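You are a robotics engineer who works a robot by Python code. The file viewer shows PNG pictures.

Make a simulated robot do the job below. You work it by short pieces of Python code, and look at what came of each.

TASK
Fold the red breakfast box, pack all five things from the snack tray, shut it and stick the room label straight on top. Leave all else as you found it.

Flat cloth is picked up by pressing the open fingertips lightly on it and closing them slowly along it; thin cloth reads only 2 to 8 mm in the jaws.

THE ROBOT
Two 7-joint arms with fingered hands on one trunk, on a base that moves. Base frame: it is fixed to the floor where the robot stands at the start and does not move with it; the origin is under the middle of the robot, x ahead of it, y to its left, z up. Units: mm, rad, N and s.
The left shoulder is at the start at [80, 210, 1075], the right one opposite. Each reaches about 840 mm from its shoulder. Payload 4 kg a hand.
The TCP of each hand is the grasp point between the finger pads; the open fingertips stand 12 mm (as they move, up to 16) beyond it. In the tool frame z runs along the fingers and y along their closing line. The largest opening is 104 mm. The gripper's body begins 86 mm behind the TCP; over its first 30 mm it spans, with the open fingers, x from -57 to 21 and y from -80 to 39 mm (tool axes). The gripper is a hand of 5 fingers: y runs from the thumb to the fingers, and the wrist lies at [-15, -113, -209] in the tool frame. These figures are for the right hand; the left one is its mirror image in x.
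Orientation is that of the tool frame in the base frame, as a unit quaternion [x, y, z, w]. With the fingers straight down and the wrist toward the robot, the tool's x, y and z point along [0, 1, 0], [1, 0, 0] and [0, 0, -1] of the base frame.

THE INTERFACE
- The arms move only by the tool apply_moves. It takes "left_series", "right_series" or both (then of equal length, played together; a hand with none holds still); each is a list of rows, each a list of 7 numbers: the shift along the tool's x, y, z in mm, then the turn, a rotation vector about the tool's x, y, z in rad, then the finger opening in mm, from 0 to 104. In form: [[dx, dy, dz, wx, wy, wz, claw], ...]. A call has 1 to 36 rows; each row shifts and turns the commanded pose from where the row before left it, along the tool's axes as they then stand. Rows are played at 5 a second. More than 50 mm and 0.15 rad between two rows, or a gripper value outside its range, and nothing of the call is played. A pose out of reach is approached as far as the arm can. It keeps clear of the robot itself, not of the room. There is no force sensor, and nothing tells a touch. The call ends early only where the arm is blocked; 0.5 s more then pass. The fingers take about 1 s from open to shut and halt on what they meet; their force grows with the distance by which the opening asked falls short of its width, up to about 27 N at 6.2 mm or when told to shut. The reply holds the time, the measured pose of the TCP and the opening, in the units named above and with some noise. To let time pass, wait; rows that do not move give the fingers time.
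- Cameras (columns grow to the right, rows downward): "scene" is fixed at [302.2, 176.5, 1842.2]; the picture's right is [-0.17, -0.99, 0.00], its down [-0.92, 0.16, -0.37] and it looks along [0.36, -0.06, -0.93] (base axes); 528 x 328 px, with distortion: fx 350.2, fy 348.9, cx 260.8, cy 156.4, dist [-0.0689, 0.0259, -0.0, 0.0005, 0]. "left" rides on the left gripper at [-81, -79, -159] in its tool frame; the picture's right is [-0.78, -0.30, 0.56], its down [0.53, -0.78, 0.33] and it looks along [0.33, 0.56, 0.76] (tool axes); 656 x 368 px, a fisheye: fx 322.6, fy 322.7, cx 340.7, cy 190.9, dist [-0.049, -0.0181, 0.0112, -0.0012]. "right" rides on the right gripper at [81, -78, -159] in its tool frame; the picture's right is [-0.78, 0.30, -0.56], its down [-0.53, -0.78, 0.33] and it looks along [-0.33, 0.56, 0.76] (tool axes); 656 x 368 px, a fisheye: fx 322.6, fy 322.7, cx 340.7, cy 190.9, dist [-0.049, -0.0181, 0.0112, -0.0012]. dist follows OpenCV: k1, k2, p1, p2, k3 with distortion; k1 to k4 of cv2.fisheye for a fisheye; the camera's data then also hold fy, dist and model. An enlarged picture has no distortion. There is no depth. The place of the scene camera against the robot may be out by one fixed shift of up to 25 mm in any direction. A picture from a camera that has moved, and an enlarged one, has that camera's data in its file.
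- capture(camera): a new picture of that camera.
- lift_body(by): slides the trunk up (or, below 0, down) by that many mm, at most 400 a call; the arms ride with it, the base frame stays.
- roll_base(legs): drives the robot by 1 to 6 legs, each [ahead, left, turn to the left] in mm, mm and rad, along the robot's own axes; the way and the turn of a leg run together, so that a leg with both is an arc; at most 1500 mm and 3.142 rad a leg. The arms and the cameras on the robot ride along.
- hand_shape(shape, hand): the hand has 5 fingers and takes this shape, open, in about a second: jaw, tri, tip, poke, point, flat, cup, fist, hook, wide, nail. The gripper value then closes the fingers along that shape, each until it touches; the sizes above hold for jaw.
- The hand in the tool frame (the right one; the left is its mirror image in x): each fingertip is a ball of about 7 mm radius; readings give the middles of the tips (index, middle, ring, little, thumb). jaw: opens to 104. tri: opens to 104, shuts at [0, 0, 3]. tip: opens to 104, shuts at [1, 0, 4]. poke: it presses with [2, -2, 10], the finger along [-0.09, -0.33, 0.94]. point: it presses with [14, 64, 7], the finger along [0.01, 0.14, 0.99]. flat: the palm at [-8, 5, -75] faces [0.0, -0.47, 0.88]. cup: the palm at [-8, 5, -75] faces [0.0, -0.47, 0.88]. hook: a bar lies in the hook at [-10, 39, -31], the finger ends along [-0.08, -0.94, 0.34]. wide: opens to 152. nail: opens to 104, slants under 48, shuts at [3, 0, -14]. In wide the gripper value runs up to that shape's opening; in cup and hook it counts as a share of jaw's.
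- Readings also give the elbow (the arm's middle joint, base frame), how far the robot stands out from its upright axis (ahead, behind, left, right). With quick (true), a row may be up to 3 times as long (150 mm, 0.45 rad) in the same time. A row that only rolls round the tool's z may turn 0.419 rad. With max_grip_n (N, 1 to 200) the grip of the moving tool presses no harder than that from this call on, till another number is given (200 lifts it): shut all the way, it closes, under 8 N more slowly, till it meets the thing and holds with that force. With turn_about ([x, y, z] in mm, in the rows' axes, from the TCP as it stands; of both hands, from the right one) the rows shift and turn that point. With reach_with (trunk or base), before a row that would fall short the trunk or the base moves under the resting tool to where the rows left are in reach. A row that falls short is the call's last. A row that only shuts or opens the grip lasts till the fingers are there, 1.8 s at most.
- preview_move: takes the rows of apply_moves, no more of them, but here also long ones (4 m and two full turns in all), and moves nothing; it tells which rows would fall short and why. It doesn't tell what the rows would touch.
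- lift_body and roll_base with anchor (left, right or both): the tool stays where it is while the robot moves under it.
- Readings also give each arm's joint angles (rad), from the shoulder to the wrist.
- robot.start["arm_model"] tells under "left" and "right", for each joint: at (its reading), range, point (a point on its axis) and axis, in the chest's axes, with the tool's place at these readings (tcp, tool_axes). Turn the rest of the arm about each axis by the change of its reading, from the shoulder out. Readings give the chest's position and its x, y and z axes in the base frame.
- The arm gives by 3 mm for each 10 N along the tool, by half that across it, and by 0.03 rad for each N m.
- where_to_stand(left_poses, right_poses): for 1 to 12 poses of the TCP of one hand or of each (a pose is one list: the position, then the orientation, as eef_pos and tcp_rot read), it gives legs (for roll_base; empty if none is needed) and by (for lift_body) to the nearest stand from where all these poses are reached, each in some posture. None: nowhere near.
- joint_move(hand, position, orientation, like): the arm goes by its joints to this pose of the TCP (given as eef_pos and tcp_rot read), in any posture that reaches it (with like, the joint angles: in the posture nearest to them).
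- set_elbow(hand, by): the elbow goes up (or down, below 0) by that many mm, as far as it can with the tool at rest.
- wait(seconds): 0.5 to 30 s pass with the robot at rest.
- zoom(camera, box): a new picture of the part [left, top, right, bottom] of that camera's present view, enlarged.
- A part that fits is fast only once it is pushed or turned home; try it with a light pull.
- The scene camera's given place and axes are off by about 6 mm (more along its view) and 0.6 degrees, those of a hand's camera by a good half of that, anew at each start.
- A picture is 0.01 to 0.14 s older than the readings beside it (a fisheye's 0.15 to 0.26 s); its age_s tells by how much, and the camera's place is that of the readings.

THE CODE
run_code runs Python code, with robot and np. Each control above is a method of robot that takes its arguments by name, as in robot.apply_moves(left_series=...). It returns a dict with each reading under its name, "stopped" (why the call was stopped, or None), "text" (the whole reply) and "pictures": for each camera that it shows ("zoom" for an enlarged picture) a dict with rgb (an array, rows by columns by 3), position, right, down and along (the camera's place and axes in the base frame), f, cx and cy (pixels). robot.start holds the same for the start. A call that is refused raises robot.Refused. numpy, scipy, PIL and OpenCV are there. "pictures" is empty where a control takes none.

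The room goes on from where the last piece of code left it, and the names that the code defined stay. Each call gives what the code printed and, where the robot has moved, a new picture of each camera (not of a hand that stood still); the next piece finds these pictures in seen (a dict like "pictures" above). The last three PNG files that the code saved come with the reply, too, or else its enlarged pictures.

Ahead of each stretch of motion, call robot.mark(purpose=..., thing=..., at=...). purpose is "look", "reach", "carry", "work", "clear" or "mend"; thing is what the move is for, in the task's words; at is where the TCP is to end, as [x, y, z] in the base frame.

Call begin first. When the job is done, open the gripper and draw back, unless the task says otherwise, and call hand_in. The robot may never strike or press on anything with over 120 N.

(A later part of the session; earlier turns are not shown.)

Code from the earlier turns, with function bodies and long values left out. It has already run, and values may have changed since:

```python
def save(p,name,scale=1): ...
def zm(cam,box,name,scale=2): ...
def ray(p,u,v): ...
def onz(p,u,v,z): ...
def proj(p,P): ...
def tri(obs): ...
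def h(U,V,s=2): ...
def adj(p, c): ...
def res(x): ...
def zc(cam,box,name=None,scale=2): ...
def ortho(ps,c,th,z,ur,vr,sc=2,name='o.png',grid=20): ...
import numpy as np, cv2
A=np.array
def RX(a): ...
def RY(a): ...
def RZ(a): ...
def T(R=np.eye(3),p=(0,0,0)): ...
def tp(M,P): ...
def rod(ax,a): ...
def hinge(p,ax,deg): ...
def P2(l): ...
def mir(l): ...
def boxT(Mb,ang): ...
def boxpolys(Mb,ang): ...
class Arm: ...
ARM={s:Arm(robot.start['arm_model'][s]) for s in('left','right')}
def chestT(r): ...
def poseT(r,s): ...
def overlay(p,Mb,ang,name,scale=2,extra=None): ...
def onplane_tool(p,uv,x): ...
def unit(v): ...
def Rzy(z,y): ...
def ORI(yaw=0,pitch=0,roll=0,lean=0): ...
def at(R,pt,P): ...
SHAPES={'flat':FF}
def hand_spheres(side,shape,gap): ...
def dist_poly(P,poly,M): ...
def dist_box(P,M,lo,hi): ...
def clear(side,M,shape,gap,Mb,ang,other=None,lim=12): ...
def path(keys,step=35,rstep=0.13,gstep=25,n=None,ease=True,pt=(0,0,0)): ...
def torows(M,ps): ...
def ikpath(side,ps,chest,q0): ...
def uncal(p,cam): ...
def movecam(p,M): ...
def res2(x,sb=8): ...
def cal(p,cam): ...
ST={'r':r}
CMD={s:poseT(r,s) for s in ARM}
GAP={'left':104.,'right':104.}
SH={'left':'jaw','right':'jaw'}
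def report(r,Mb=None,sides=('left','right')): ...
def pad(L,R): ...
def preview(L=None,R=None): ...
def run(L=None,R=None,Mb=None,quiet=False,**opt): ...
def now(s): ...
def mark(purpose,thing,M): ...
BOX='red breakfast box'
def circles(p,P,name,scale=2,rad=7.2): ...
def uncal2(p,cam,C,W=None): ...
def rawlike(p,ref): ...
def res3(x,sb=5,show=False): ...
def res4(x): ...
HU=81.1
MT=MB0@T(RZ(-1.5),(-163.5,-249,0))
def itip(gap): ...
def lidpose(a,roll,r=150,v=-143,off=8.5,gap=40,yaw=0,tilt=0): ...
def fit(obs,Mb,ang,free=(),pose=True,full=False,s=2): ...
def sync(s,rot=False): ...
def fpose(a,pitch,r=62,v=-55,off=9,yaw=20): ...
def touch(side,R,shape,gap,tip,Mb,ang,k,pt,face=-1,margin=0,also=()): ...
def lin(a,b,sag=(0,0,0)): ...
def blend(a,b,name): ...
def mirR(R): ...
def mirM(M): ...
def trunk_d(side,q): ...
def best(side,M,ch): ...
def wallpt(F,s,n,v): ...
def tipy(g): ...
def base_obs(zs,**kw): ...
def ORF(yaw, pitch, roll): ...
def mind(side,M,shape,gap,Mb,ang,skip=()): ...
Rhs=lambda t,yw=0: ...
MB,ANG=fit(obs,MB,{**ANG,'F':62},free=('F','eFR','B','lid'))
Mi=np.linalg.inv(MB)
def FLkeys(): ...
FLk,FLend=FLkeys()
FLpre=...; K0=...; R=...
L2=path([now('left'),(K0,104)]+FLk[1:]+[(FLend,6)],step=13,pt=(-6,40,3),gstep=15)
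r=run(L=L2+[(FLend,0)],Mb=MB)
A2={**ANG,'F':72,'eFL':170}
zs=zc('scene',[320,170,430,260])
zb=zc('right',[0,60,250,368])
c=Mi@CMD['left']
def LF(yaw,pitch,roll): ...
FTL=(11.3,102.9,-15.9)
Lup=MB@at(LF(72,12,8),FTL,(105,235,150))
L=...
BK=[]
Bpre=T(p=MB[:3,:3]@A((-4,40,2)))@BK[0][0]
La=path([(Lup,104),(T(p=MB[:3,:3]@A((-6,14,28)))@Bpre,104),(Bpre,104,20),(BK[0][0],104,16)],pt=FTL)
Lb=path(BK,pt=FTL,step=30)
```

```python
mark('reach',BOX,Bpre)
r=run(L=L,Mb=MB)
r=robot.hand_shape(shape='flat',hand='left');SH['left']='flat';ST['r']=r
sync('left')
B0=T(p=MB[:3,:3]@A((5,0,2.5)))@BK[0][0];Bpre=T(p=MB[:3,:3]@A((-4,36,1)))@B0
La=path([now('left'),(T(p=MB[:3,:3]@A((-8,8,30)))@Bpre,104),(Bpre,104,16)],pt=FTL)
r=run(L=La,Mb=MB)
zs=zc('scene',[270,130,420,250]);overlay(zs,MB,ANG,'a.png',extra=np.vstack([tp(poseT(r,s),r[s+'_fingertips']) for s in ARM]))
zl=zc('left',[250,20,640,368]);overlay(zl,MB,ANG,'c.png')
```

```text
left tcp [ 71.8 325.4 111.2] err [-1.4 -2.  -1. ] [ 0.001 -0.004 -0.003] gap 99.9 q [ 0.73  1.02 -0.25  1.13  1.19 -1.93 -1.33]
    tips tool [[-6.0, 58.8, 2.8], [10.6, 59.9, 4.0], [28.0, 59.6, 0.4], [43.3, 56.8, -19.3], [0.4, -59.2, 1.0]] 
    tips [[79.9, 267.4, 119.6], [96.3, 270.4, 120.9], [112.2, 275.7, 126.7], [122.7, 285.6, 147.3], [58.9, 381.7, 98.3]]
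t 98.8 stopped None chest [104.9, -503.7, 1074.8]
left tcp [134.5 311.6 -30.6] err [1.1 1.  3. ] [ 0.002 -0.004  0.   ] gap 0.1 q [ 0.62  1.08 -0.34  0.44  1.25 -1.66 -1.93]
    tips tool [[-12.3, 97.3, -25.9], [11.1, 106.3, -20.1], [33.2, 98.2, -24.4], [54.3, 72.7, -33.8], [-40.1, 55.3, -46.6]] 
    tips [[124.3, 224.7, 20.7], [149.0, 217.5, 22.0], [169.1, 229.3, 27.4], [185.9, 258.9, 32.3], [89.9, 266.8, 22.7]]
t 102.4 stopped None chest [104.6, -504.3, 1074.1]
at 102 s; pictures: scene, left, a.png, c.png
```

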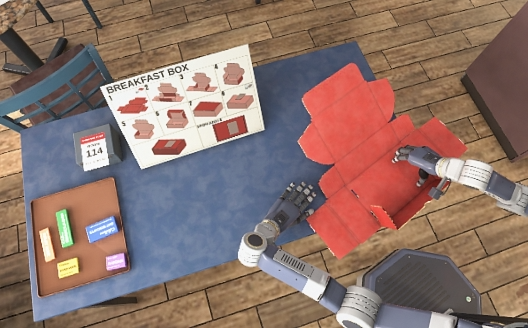

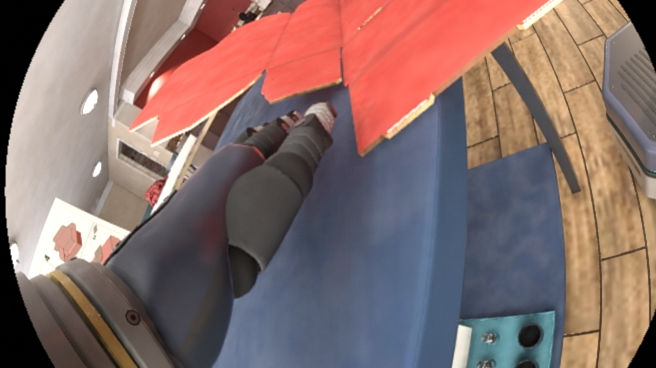

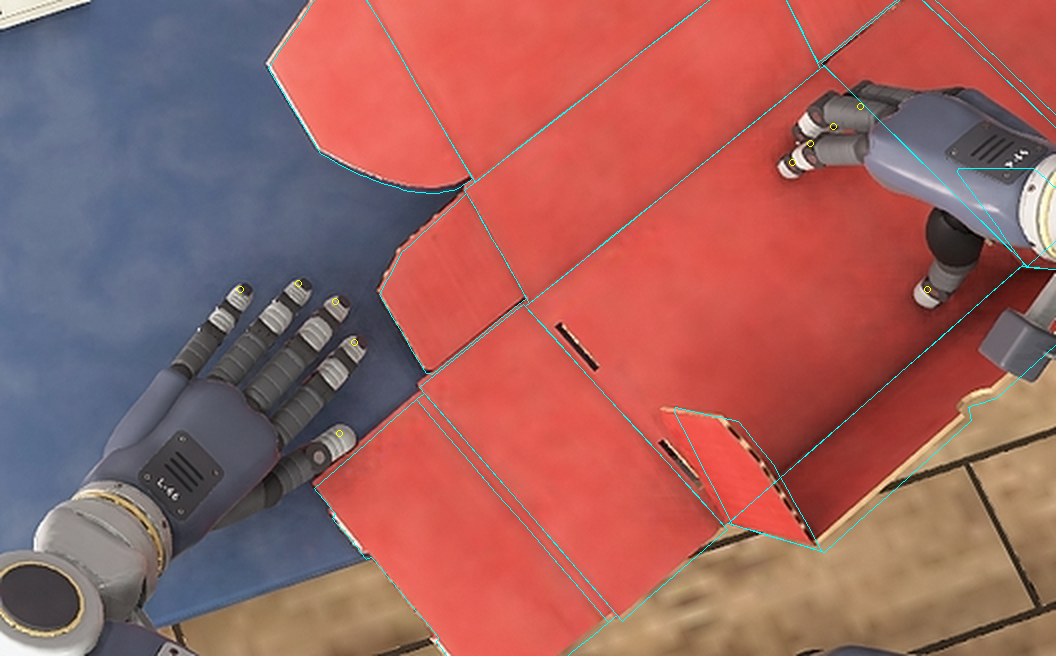

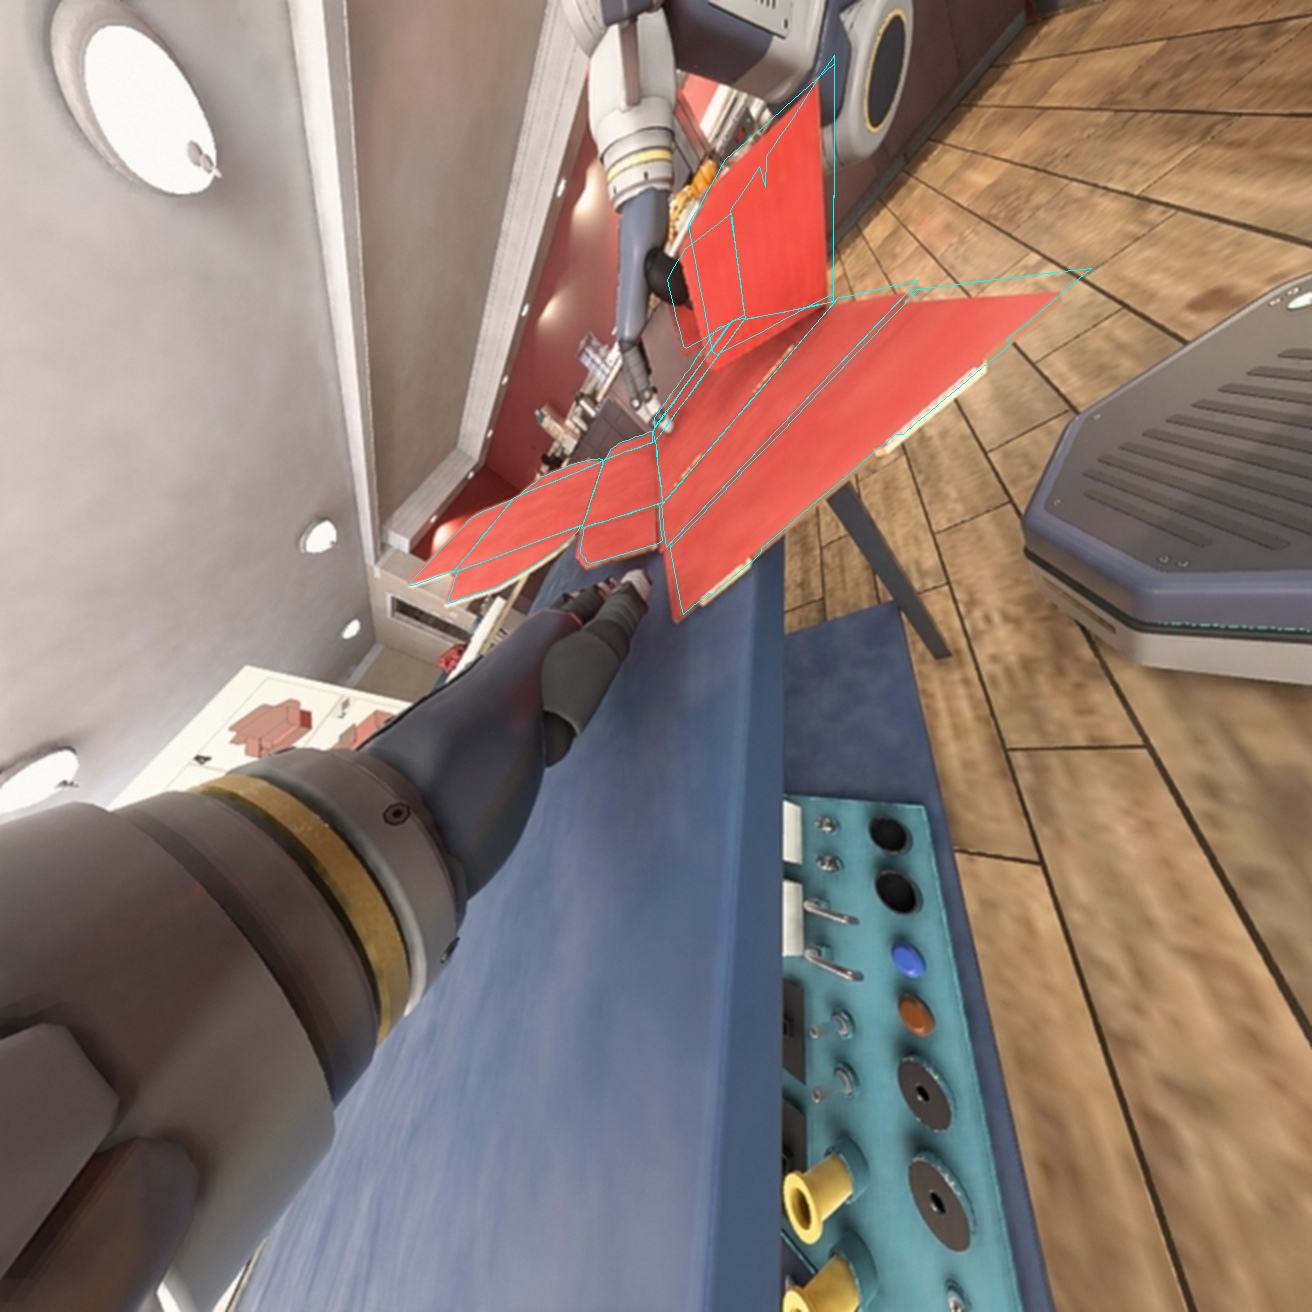

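```python
SHAPES['flat']={'i':lin((6,27,-72),(12,96.5,-25)),'m':lin((-11,32,-76),(-11.1,106.2,-20.2)),'r':lin((-28,29,-73),(-33.2,98,-24.2)),'l':lin((-43,22,-72),(-54.5,74,-35)),'t':[(5,-26,-82),(27,10,-68),(35,36,-56),(40.5,55.5,-47)]}
FT=(-11.1,106.2,-20.2);FTL=(11.1,106.2,-20.2)
ANG.update(eFL=90,F=66);sync('left')
BK=[]
for e,B,p,ro,yw,s,d in [(0,31,18,10,80,62,60),(5,42,20,14,80,54,62),(30,48,20,16,80,46,62),(60,48,16,14,79,44,60),(90,44,10,10,78,44,58),(120,32,2,6,76,44,56),(150,15,-8,3,74,45,55),(172,1,-16,0,72,46,54)]:
    a={**ANG,'B':B,'eBL':e}
    M=touch('left',LF(yw,p,ro),'flat',104,FTL,MB,a,'eBL',(HU+s,122.7+d));BK.append((M,104))
B0=T(p=MB[:3,:3]@A((6,0,2)))@BK[0][0]
La=path([now('left'),(T(p=MB[:3,:3]@A((0,24,0)))@B0,104),(B0,104)]+BK[1:4],pt=FTL,step=11)
print([(tp(Mi@M,(-12,96.5,-25)).round(),clear('left',M,'flat',g,MB,ANG,lim=5)) for M,g in La[:6]])
mark('work',BOX,La[-1][0])
r=run(L=La,Mb=MB)
A2={**ANG,'B':48,'eBL':60}
zs=zc('scene',[270,100,420,220]);overlay(zs,MB,A2,'a.png')
zb=zc('right',[30,0,330,250]);overlay(zb,MB,A2,'b.png')
```

```text
[(array([126., 221.,  16.]), []), (array([128., 212.,  13.]), []), (array([129., 199.,  13.]), []), (array([128., 190.,  13.]), [('eBL', 'i2', 2.2)]), (array([121., 191.,  15.]), [('eBL', 'i2', -2.9)]), (array([110., 194.,  20.]), [('eBL', 'itip', -8.1)])]
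left tcp [ 61.2 259.8  15.6] err [-2.8  2.5 -1. ] [-0.    -0.004  0.002] gap 0.1 q [ 0.73  0.75 -0.37  1.23  1.23 -1.77 -1.56]
    tips tool [[-11.9, 95.6, -24.1], [10.8, 103.1, -14.9], [33.2, 98.2, -24.4], [54.3, 72.7, -33.8], [-40.1, 55.3, -46.6]] 
    tips [[48.9, 172.0, 60.3], [73.6, 165.3, 59.0], [92.4, 175.0, 71.9], [108.9, 204.4, 79.1], [13.6, 212.7, 64.1]]
t 105.7 stopped None chest [104.3, -504.4, 1074.6]
at 106 s; pictures: scene, left, a.png, b.png
```

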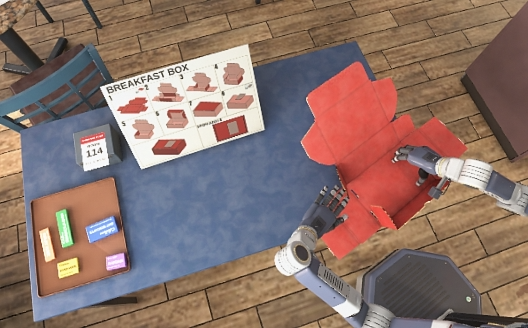

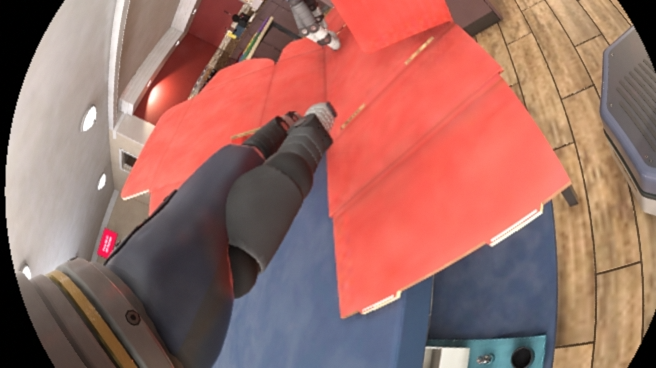

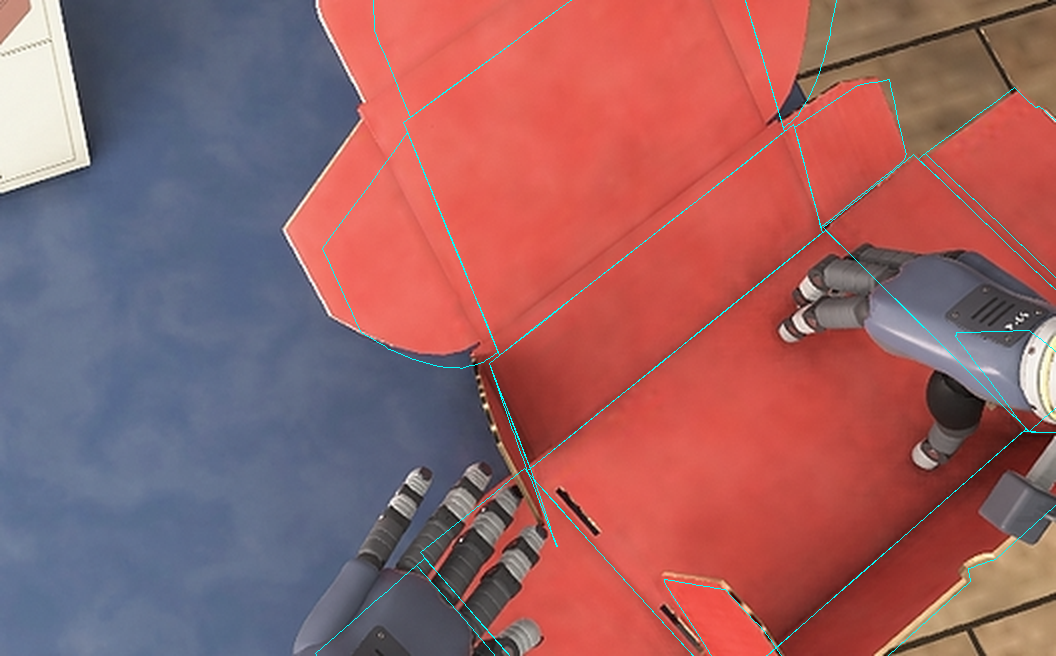

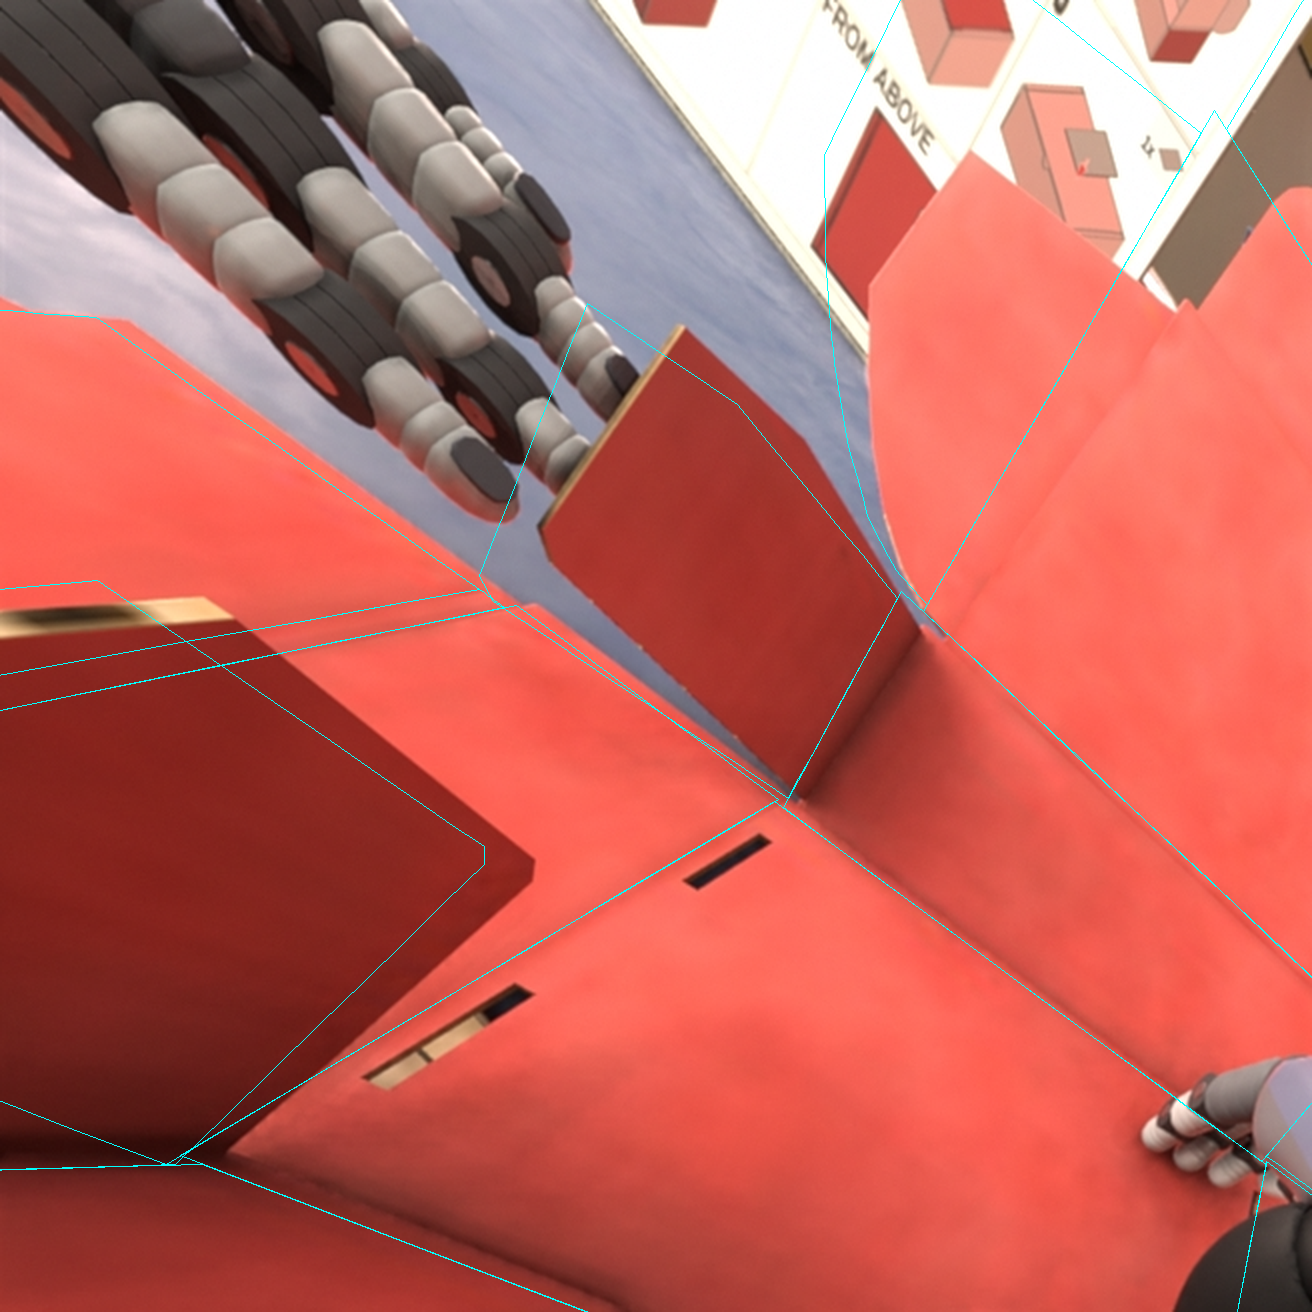

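```python
obs=base_obs(zs,sLf=(577,511),dL1=(286,230),dL2=(330,315),lidL=(360,103),BL=(476,354),iRf=(1016,90))+base_obs(zb,eBL1=(683,327),eBL0=(545,540),eBL2=(805,440),sLf=(727,862),sLn=(449,1037),dL1=(972,152),lidL=(1186,300),eFL0=(533,870))
MB,A2=fit(obs,MB,{**ANG,'B':39,'eBL':57},free=('B','eBL','lid','eFL'));Mi=np.linalg.inv(MB);ANG['eFL']=A2['eFL']
sync('left');BK=[]
for e,B,p,ro,yw,s,d in [(80,38,12,10,78,40,58),(105,32,6,8,77,42,56),(130,22,-2,5,75,44,55),(155,10,-11,2,73,45,54),(172,1,-18,0,72,46,52)]:
    a={**ANG,'B':B,'eBL':e}
    M=touch('left',LF(yw,p,ro),'flat',104,FTL,MB,a,'eBL',(HU+s,122.7+d));BK.append((M,104))
    print(e,touch.part,tp(Mi@M,FTL).round(),clear('left',M,'flat',104,MB,a,other=('right',poseT(r,'right'),'jaw',88),lim=6))
Bend=T(p=(0,0,-7))@BK[-1][0]
L=path([now('left')]+BK+[(Bend,104,6)],pt=FTL,step=13)
r=run(L=L+[L[-1]],Mb=MB)
A2={**ANG,'B':1,'eBL':172}
zs=zc('scene',[270,100,420,220]);overlay(zs,MB,A2,'a.png')
zb=zc('right',[30,0,330,250]);overlay(zb,MB,A2,'b.png')
```

```text
fit [ 1.9 -1.1 -0.6] {'B': np.float64(36.3), 'eBL': np.float64(60.1), 'lid': np.float64(0.0), 'eFL': np.float64(94.1)}  res [0.8, -1.5, 0.6, -1.9, 2.1, -1.1, 0.7, 1.1, -2.2, -2.3, 2.0, -2.3, 1.0, -0.1, -0.9, 0.8, -1.5, 0.6, -0.4, -1.3, -0.0, -2.6, -2.3, 0.1, -0.5, 0.0, 0.1, -0.2]
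80 mtip [ 78. 141.  70.] [('eBL', 'mtip', -0.2)]
105 mtip [ 87. 116.  72.] [('eBL', 'mtip', -0.2)]
130 mtip [104.  94.  62.] [('eBL', 'mtip', -0.2)]
155 mtip [120.  77.  39.] [('eBL', 'mtip', -0.2)]
172 mtip [127.  72.  18.] [('eBL', 'mtip', -0.2)]
left tcp [ 82.4 169.9  27.2] err [-0.7 -1.   2.6] [-0.01  -0.014  0.005] gap 0.1 q [ 0.36  1.01 -0.61  1.15  0.84 -1.78 -0.86]
    tips tool [[-11.9, 95.6, -24.1], [10.0, 106.6, -19.1], [33.2, 98.2, -24.4], [54.3, 72.7, -33.8], [-40.1, 55.3, -46.6]] 
    tips [[102.1, 72.7, 21.8], [125.8, 71.0, 14.0], [145.7, 84.4, 21.8], [158.8, 111.5, 38.5], [65.0, 93.9, 54.9]]
t 109.0 stopped None chest [104.7, -504.6, 1074.1]
at 109 s; pictures: scene, left, a.png, b.png
```

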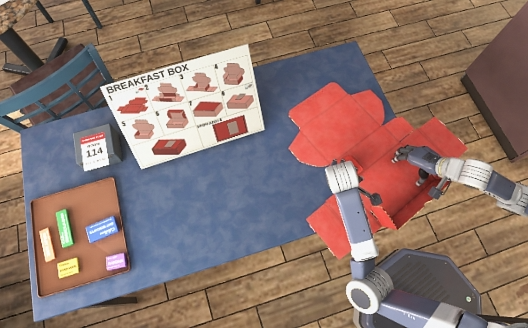

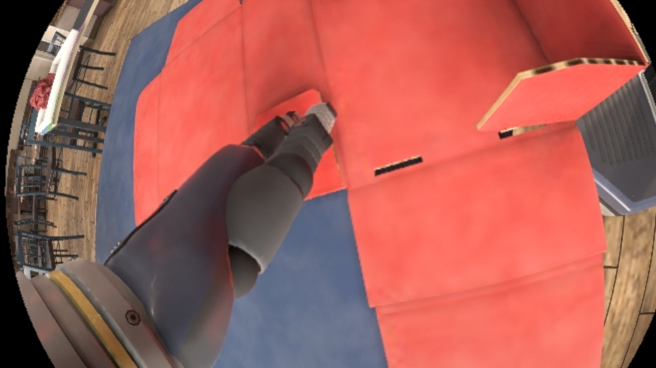

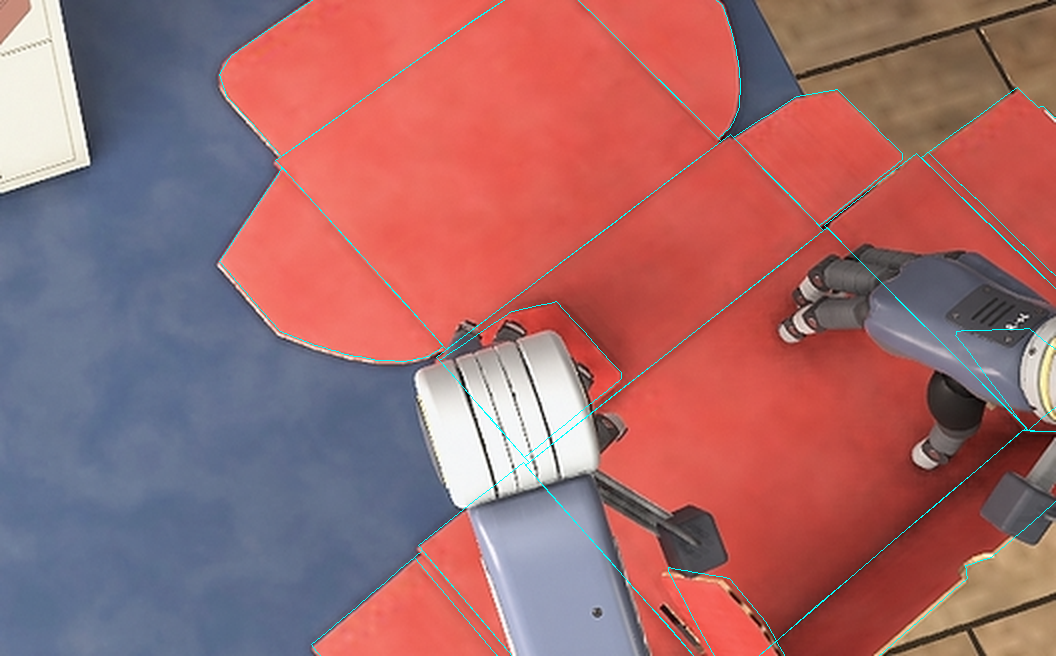

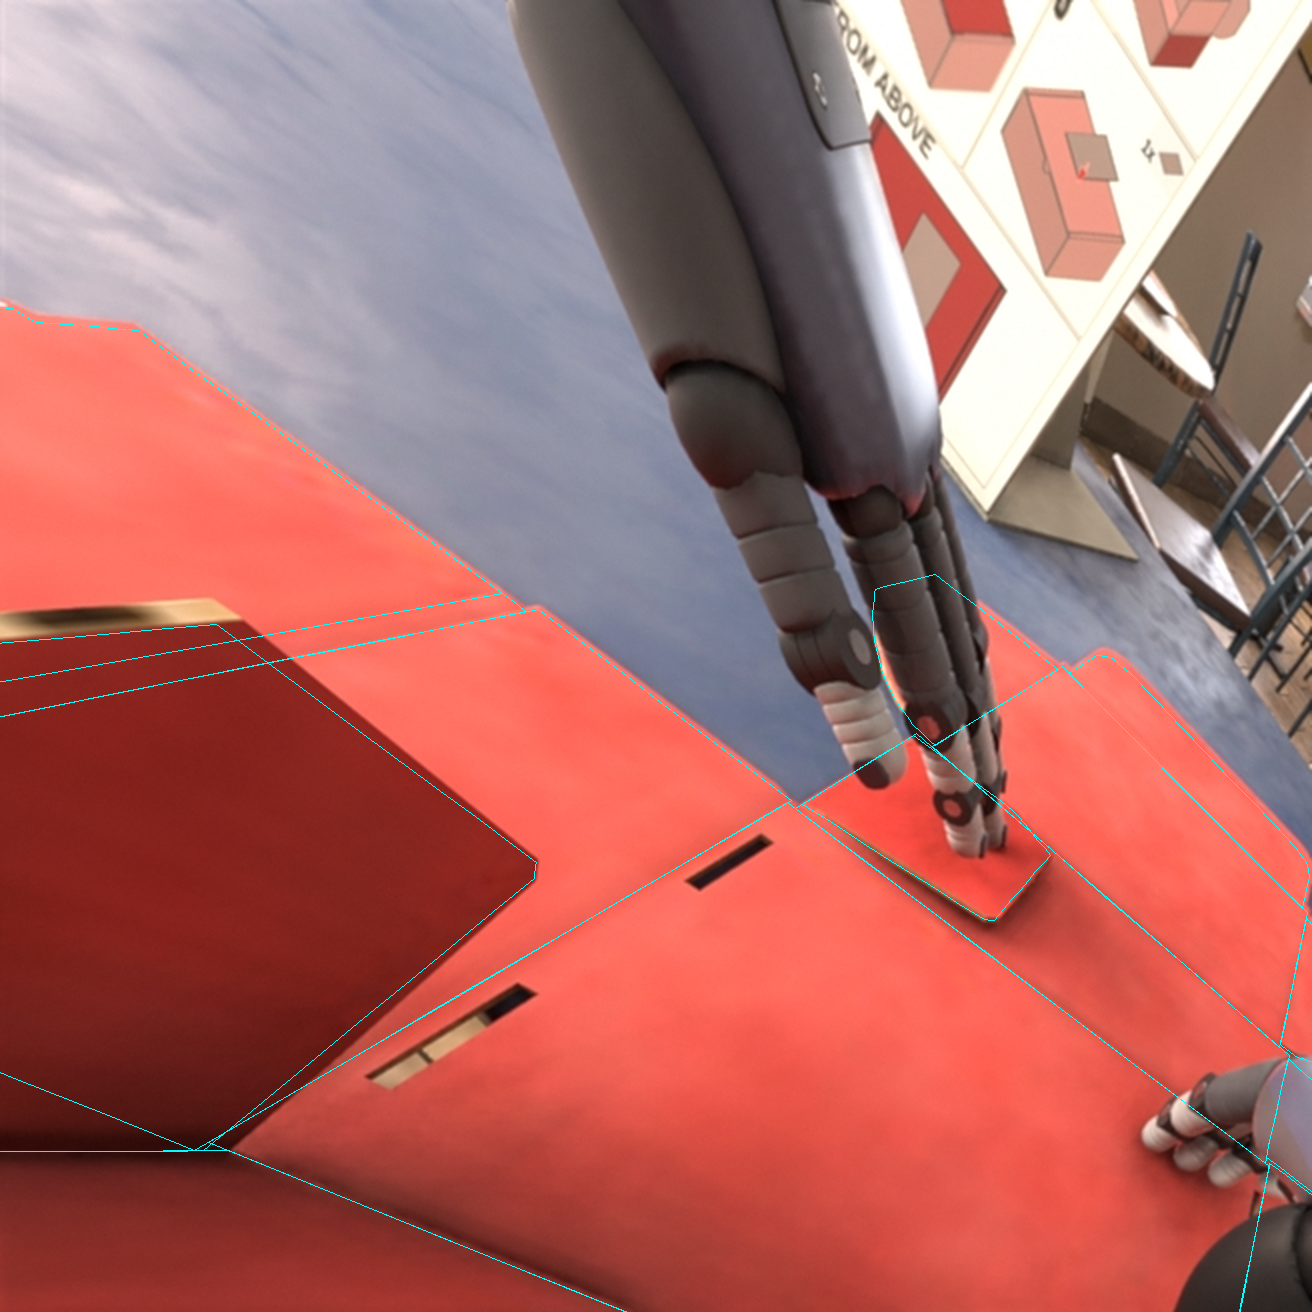

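```python
Lm=MB@at(LF(76,16,25),FTL,(135,100,135))
L=path([now('left'),(BK[3][0],104),(MB@at(LF(75,-2,8),FTL,(112,92,75)),104),(Lm,104)],pt=FTL,step=22)
mark('clear',BOX,Lm)
r=run(L=L,Mb=MB)
A2={**ANG,'B':25,'eBL':95}
zs=zc('scene',[270,70,480,250]);overlay(zs,MB,A2,'a.png')
zb=zc('right',[30,0,330,250]);overlay(zb,MB,A2,'b.png')
```

```text
left tcp [131.9 197.9  88.7] err [-0.2 -0.2  0.3] [-0.    -0.    -0.001] gap 0.1 q [ 0.54  0.92 -0.38  1.18  1.23 -1.59 -1.51]
    tips tool [[-11.9, 95.6, -24.1], [9.4, 106.0, -18.8], [33.2, 98.2, -24.4], [53.9, 75.0, -33.5], [-40.1, 55.3, -46.6]] 
    tips [[112.0, 108.5, 127.0], [133.7, 99.5, 133.3], [152.9, 110.8, 146.2], [167.6, 137.4, 157.4], [76.6, 149.3, 126.2]]
t 111.1 stopped None chest [106.0, -504.9, 1075.5]
at 111 s; pictures: scene, left, a.png, b.png
```

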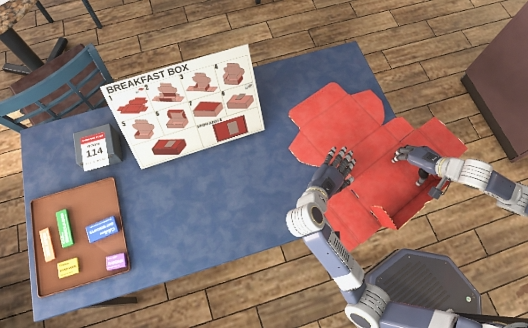

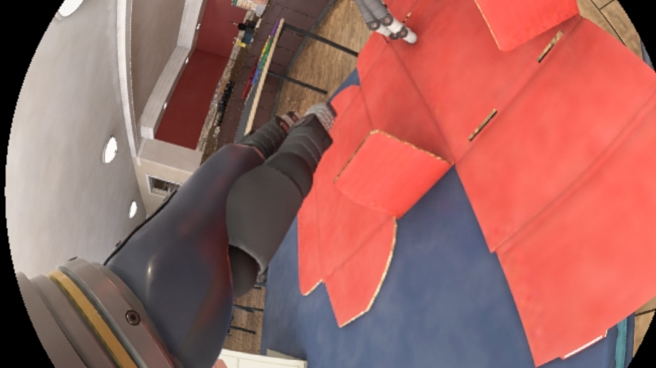

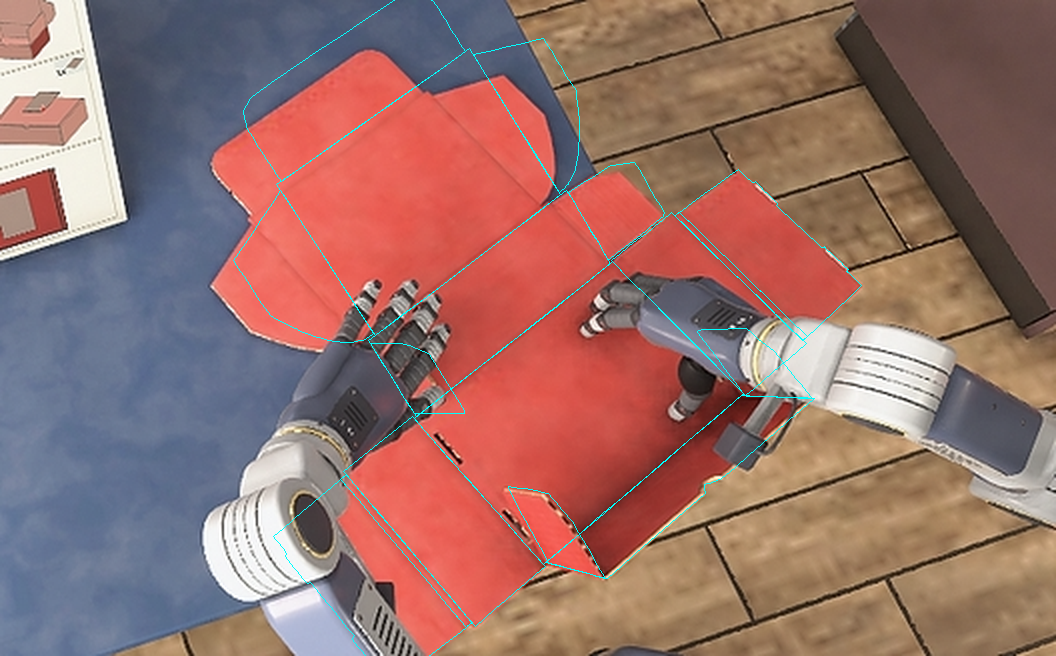

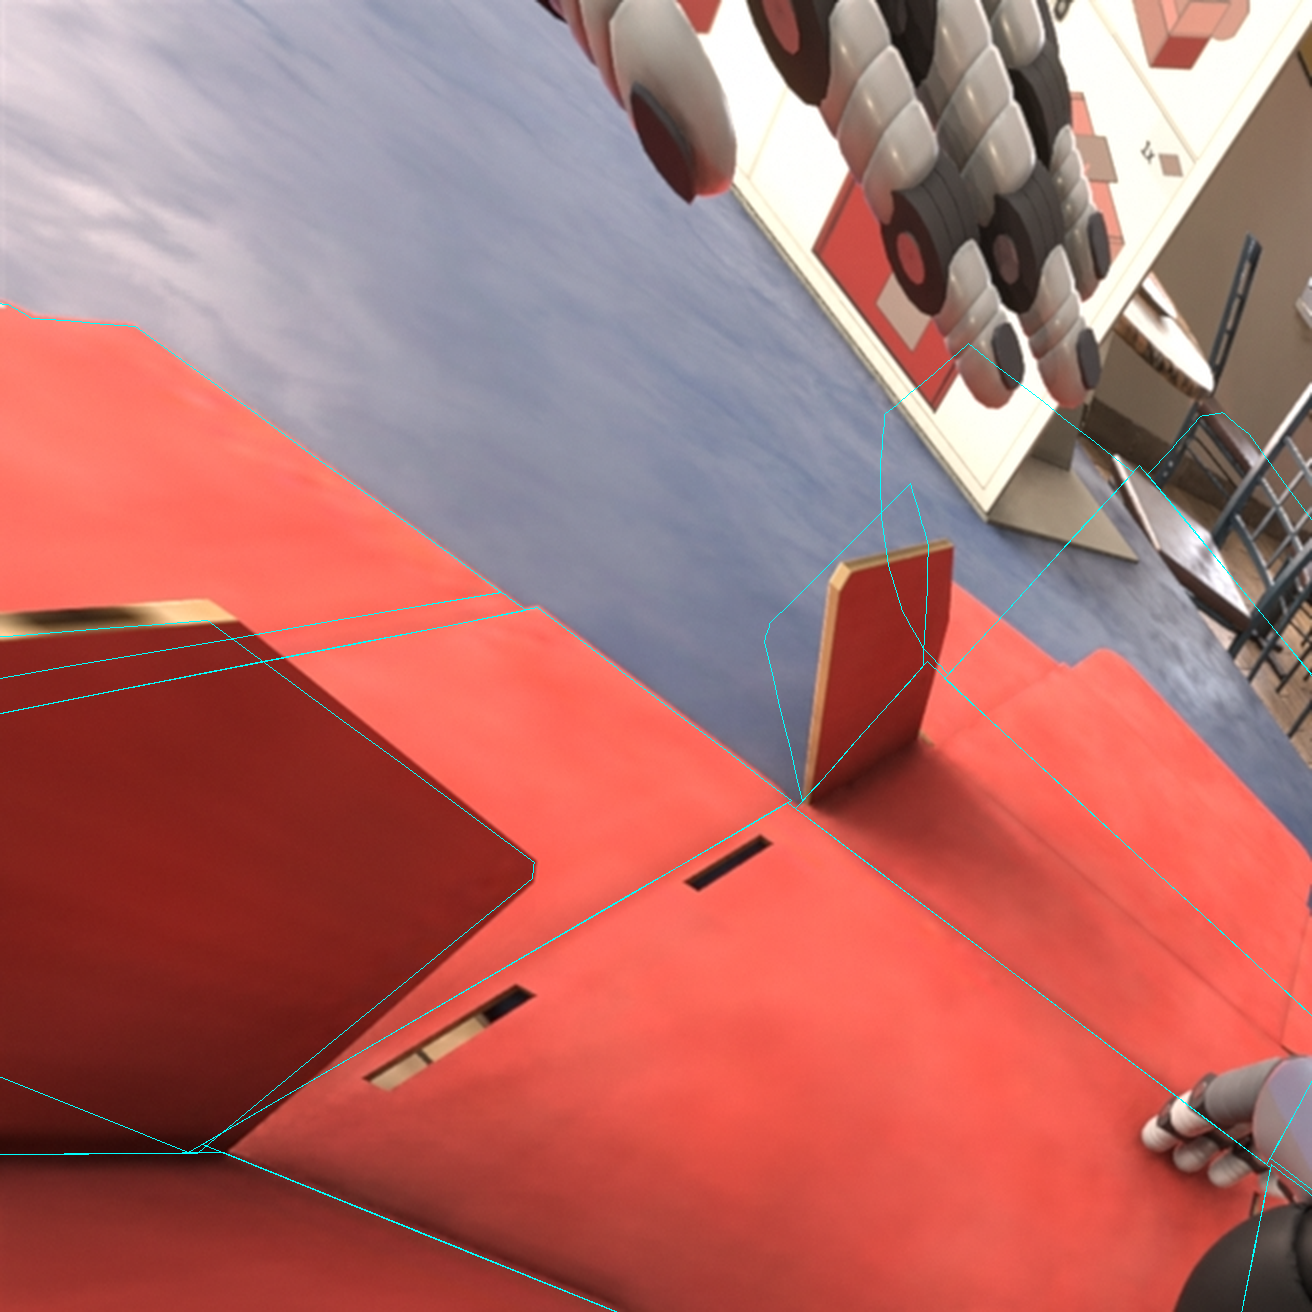

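```python
obs=base_obs(zs,sLf=(448,448),iRf=(738,170),iRn=(861,286),dL1=(211,286),dL2=(250,332),dR1=(504,75),dR2=(544,112),eBR1=(617,168))+base_obs(zb,eBL1=(950,542),eBL0=(840,570),sLf=(728,863),sLn=(450,1037))
MB,A2=fit(obs,MB,{**ANG,'B':1,'eBL':92,'lid':0},free=('B','eBL'));Mi=np.linalg.inv(MB)
ANG.update(B=0.5,lid=0,eBL=A2['eBL'])
print('table edge',[tp(Mi@MT,(x,0,0)).round() for x in(100,200,250,300)],[tp(Mi@MT,(0,y,0)).round() for y in(200,300,400)])
for yw in (60,70):
  for p in (-4,-12):
    for s,d in((40,70),(52,70),(52,74)):
        a={**ANG,'eBR':0}
        M=touch('right',ORF(yw,p,0),'flat',104,FT,MB,a,'eBR',(HU+s,-122.7-d))
        print(yw,p,s,d,touch.part,tp(Mi@M,FT).round(),tp(Mi@M,(12,96.5,-25)).round(),clear('right',M,'flat',104,MB,a,lim=8),best('right',M,chestT(r)))
```

```text
fit [ 0.3 -0.1  0.2] {'B': np.float64(-0.4), 'eBL': np.float64(92.1)}  res [0.9, -0.8, -0.0, -1.9, 0.8, -2.4, 1.0, -1.2, 1.9, -1.2, -2.1, -0.0, -0.8, 3.0, 1.3, 3.1, -0.2, -0.1, -0.5, 1.1, -0.4, -1.6, -0.3, -1.9]
table edge [array([ -17., -120.,    0.]), array([  77., -154.,    0.]), array([ 124., -171.,    0.]), array([ 171., -188.,    0.])] [array([-44., 102.,   0.]), array([-10., 196.,   0.]), array([ 23., 290.,   0.])]
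60 -4 40 70 i1 [ 121. -193.  -26.] [  97. -189.  -21.] [('eBR', 'i1', -0.1), ('oR', 'ttip', -5.8), ('sR', 'ttip', -6.4), ('iR', 'i1', -6.3)] 0.78
60 -4 52 70 i1 [ 133. -193.  -26.] [ 109. -189.  -21.] [('eBR', 'i1', -0.1), ('oR', 'ttip', -5.7), ('sR', 'ttip', -6.3), ('iR', 't2', -3.8)] 0.77
60 -4 52 74 i2 [ 133. -197.  -23.] [ 109. -193.  -17.] [('eBR', 'i2', -0.0), ('oR', 'ttip', -0.2), ('sR', 'ttip', -2.6), ('iR', 'ttip', -2.6)] 0.77
60 -12 40 70 i1 [ 121. -193.  -33.] [  97. -189.  -26.] [('eBR', 'i1', -0.1), ('oR', 'ttip', -6.4), ('sR', 'ttip', -5.6), ('iR', 'i1', -4.9)] 0.74
60 -12 52 70 i1 [ 133. -193.  -33.] [ 109. -189.  -26.] [('eBR', 'i1', -0.0), ('oR', 'ttip', -6.6), ('sR', 'ttip', -5.7), ('iR', 't2', -2.7)] 0.74
60 -12 52 74 i1 [ 133. -197.  -28.] [ 109. -193.  -22.] [('eBR', 'i1', -0.1), ('oR', 'ttip', -1.6), ('sR', 'ttip', -1.8), ('iR', 'ttip', -0.5)] 0.73
70 -4 40 70 i2 [ 121. -193.  -21.] [  96. -194.  -16.] [('eBR', 'i2', -0.1), ('oR', 'i1', -0.2), ('sR', 'i1', 1.5), ('iR', 'ttip', -1.2)] 0.68
70 -4 52 70 i2 [ 133. -193.  -21.] [ 108. -194.  -16.] [('eBR', 'i2', -0.1), ('oR', 'ttip', 6.9), ('sR', 'ttip', 1.8), ('iR', 'ttip', -1.1)] 0.67
70 -4 52 74 i2 [ 133. -197.  -18.] [ 108. -198.  -12.] [('eBR', 'i2', -0.1), ('sR', 'ttip', 7.1), ('iR', 'ttip', 2.4)] 0.66
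70 -12 40 70 i2 [ 121. -193.  -27.] [  97. -193.  -20.] [('eBR', 'i2', -0.1), ('oR', 'i1', -0.4), ('sR', 'ttip', 0.2), ('iR', 'ttip', -0.2)] 0.67
70 -12 52 70 i2 [ 133. -193.  -27.] [ 109. -193.  -20.] [('eBR', 'i2', -0.1), ('oR', 'ttip', 3.9), ('sR', 'ttip', 0.3), ('iR', 'ttip', -0.1)] 0.66
70 -12 52 74 i2 [ 133. -197.  -22.] [ 109. -197.  -15.] [('eBR', 'i2', -0.0), ('sR', 'ttip', 6.3), ('iR', 'ttip', 4.7)] 0.65
at 111 s; pictures: none, as the robot has not moved
```

```python
BK=[]
for e,B,p,ro,yw,s,d in [(0,0,-6,-8,76,56,72),(12,4,0,-4,76,53,70),(35,10,8,0,75,49,65),(60,12,10,3,74,46,61),(90,10,6,3,73,45,58),(120,5,0,2,72,45,56),(150,1,-10,1,71,46,54),(172,0,-18,0,70,46,52)]:
    a={**ANG,'B':B,'eBR':e}
    M=touch('right',ORF(yw,p,ro),'flat',104,FT,MB,a,'eBR',(HU+s,-122.7-d));BK.append((M,104))
    print(e,touch.part,tp(Mi@M,FT).round(),clear('right',M,'flat',104,MB,a,other=('left',MB@T(ORI(0,1),(0,25,14)),'jaw',88),lim=9),best('right',M,chestT(r)))
Bpre=T(p=MB[:3,:3]@A((0,-24,0)))@BK[0][0]
Rup=MB@at(ORF(72,0,-4),FT,(125,-235,70))
c=Mi@CMD['right']
R=path([now('right'),(MB@T(p=(0,0,26))@c,88,13),(MB@T(ORI(8,1),(4,-72,112)),92),(MB@T(ORI(40,0),(35,-200,112)),100),(Rup,104)],step=38)
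LH=MB@T(ORI(-4,1),(0,25,9.5))
L=path([now('left'),(MB@T(ORI(-45,8),(45,135,112)),96),(MB@T(ORI(-10,2),(2,32,85)),88),(MB@T(ORI(-4,1),(0,25,26)),88,24),(LH,88,7)],step=30)
L=[now('left')]*3+L
L,R=pad(L,R)
for (M,g),(M2,g2) in zip(L,R): print(clear('left',M,'jaw',g,MB,ANG,other=('right',M2,'jaw',g2),lim=8),clear('right',M2,'jaw',g2,MB,ANG,lim=8))
preview(L=L,R=R)
```

```text
0 i2 [ 137. -195.  -22.] [('eBR', 'i2', -0.0), ('sR', 'ttip', 8.6), ('iR', 'ttip', 5.1)] 0.50
12 i2 [ 134. -195.    2.] [('eBR', 'i2', -0.2)] 0.54
35 itip [ 125. -183.   37.] [('eBR', 'itip', -0.2)] 0.56
60 itip [ 116. -161.   59.] [('eBR', 'itip', -0.2)] 0.61
90 mtip [ 115. -131.   66.] [('eBR', 'mtip', -0.2)] 0.66
120 mtip [ 121. -102.   58.] [('eBR', 'mtip', -0.2)] 0.69
150 mtip [126. -80.  37.] [('eBR', 'mtip', -0.2)] 0.68
172 mtip [127. -72.  17.] [('B', 'mtip', 7.0), ('eBR', 'mtip', -0.2)] 0.65
[] [('base', 'ttip', -1.6), ('table', 'ttip', 1.4)]
[] []
[] []
[] []
[] []
[] []
[] []
[] []
[] []
[] []
[] []
[] []
[] []
[] []
[] []
[] []
[] []
[('base', 'ttip', 3.8), ('table', 'ttip', 6.8)] []
[('base', 'ttip', -2.9), ('table', 'ttip', 0.1)] []
[('base', 'ttip', -3.8), ('table', 'ttip', -0.8)] []
20 rows: every row is in reach
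left fingertips at the last pose, as now bent (base frame): [[631.0, -248.0, 815.0], [631.0, -223.0, 810.0], [615.0, -205.0, 815.0], [584.0, -196.0, 823.0], [604.0, -289.0, 837.0]]
right fingertips at the last pose, as now bent (base frame): [[756.0, -506.0, 826.0], [772.0, -503.0, 825.0], [790.0, -501.0, 828.0], [804.0, -500.0, 842.0], [774.0, -606.0, 826.0]]
at 111 s; pictures: scene
```

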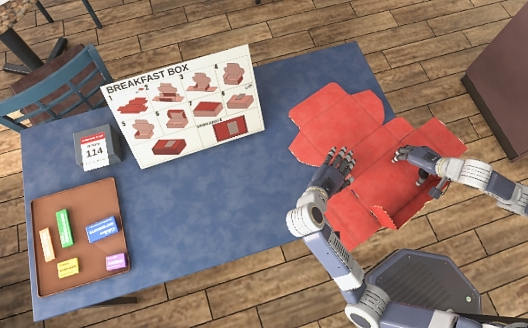

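```python
mark('reach',BOX,LH)
r=robot.hand_shape(shape='jaw',hand='left');SH['left']='jaw';GAP['left']=104
r=run(L=L,R=R,Mb=MB)
mark('reach',BOX,Bpre)
r=robot.hand_shape(shape='flat',hand='right');SH['right']='flat';ST['r']=r;sync('right')
R=path([now('right'),(T(p=(0,0,32))@Bpre,104),(Bpre,104,16)],pt=FT,step=26)
print([clear('right',M,'flat',g,MB,ANG,lim=6) for M,g in R])
r=run(R=R,Mb=MB)
zs=zc('scene',[340,90,490,220]);overlay(zs,MB,ANG,'a.png',extra=np.vstack([tp(poseT(r,s),r[s+'_fingertips']) for s in ARM]))
zl=zc('left',[350,0,656,260]);overlay(zl,MB,ANG,'c.png')
```

```text
left tcp [ 1.3 21.4 14.5] err [ 1.3 -3.6  5. ] [ 0.004 -0.004 -0.003] gap 88.9 q [ 0.07  0.56 -0.74  1.8  -0.04 -1.69  0.66]
    tips tool [[-6.1, 51.0, 4.3], [11.2, 50.9, 3.6], [27.1, 51.8, -0.2], [42.4, 51.6, -16.3], [-0.3, -53.2, 3.2]] 
    tips [[51.8, 11.6, 11.3], [53.0, 28.9, 12.0], [54.9, 44.6, 15.9], [55.5, 59.9, 32.1], [-51.7, 24.9, 10.2]]
right tcp [  77.  -331.3   50.1] err [ 0.1 -0.8 -0.5] [ 0.008  0.002 -0.005] gap 96.6 q [ 0.59  1.18 -0.51  0.73  1.16 -1.8  -1.34]
    tips tool [[5.0, 58.1, 2.7], [-11.6, 58.2, 3.4], [-28.2, 60.2, -0.5], [-41.9, 57.4, -18.6], [0.2, -59.3, 1.8]] 
    tips [[92.4, -275.1, 48.1], [107.9, -280.7, 46.3], [124.4, -284.7, 49.2], [137.3, -292.6, 66.3], [56.1, -386.8, 48.0]]
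t 116.9 stopped None chest [107.0, -504.5, 1075.8]
[[], [], [], [], [], [('iR', 'ttip', 5.1)]]
right tcp [  89.8 -318.3  -30. ] err [-1.  -1.6 -0.5] [ 0.008  0.001 -0.003] gap 0.1 q [ 0.47  1.18 -0.57  0.47  1.07 -1.65 -1.46]
    tips tool [[11.2, 94.2, -21.1], [-10.8, 104.8, -18.8], [-32.6, 96.5, -24.5], [-54.1, 72.2, -31.5], [40.5, 56.2, -47.2]] 
    tips [[111.8, -224.5, -17.4], [135.5, -221.8, -23.3], [154.1, -236.4, -19.3], [167.7, -265.9, -12.3], [76.0, -249.3, 15.5]]
t 119.4 stopped None chest [106.9, -504.4, 1075.7]
at 119 s; pictures: scene, right, left, a.png, c.png
```

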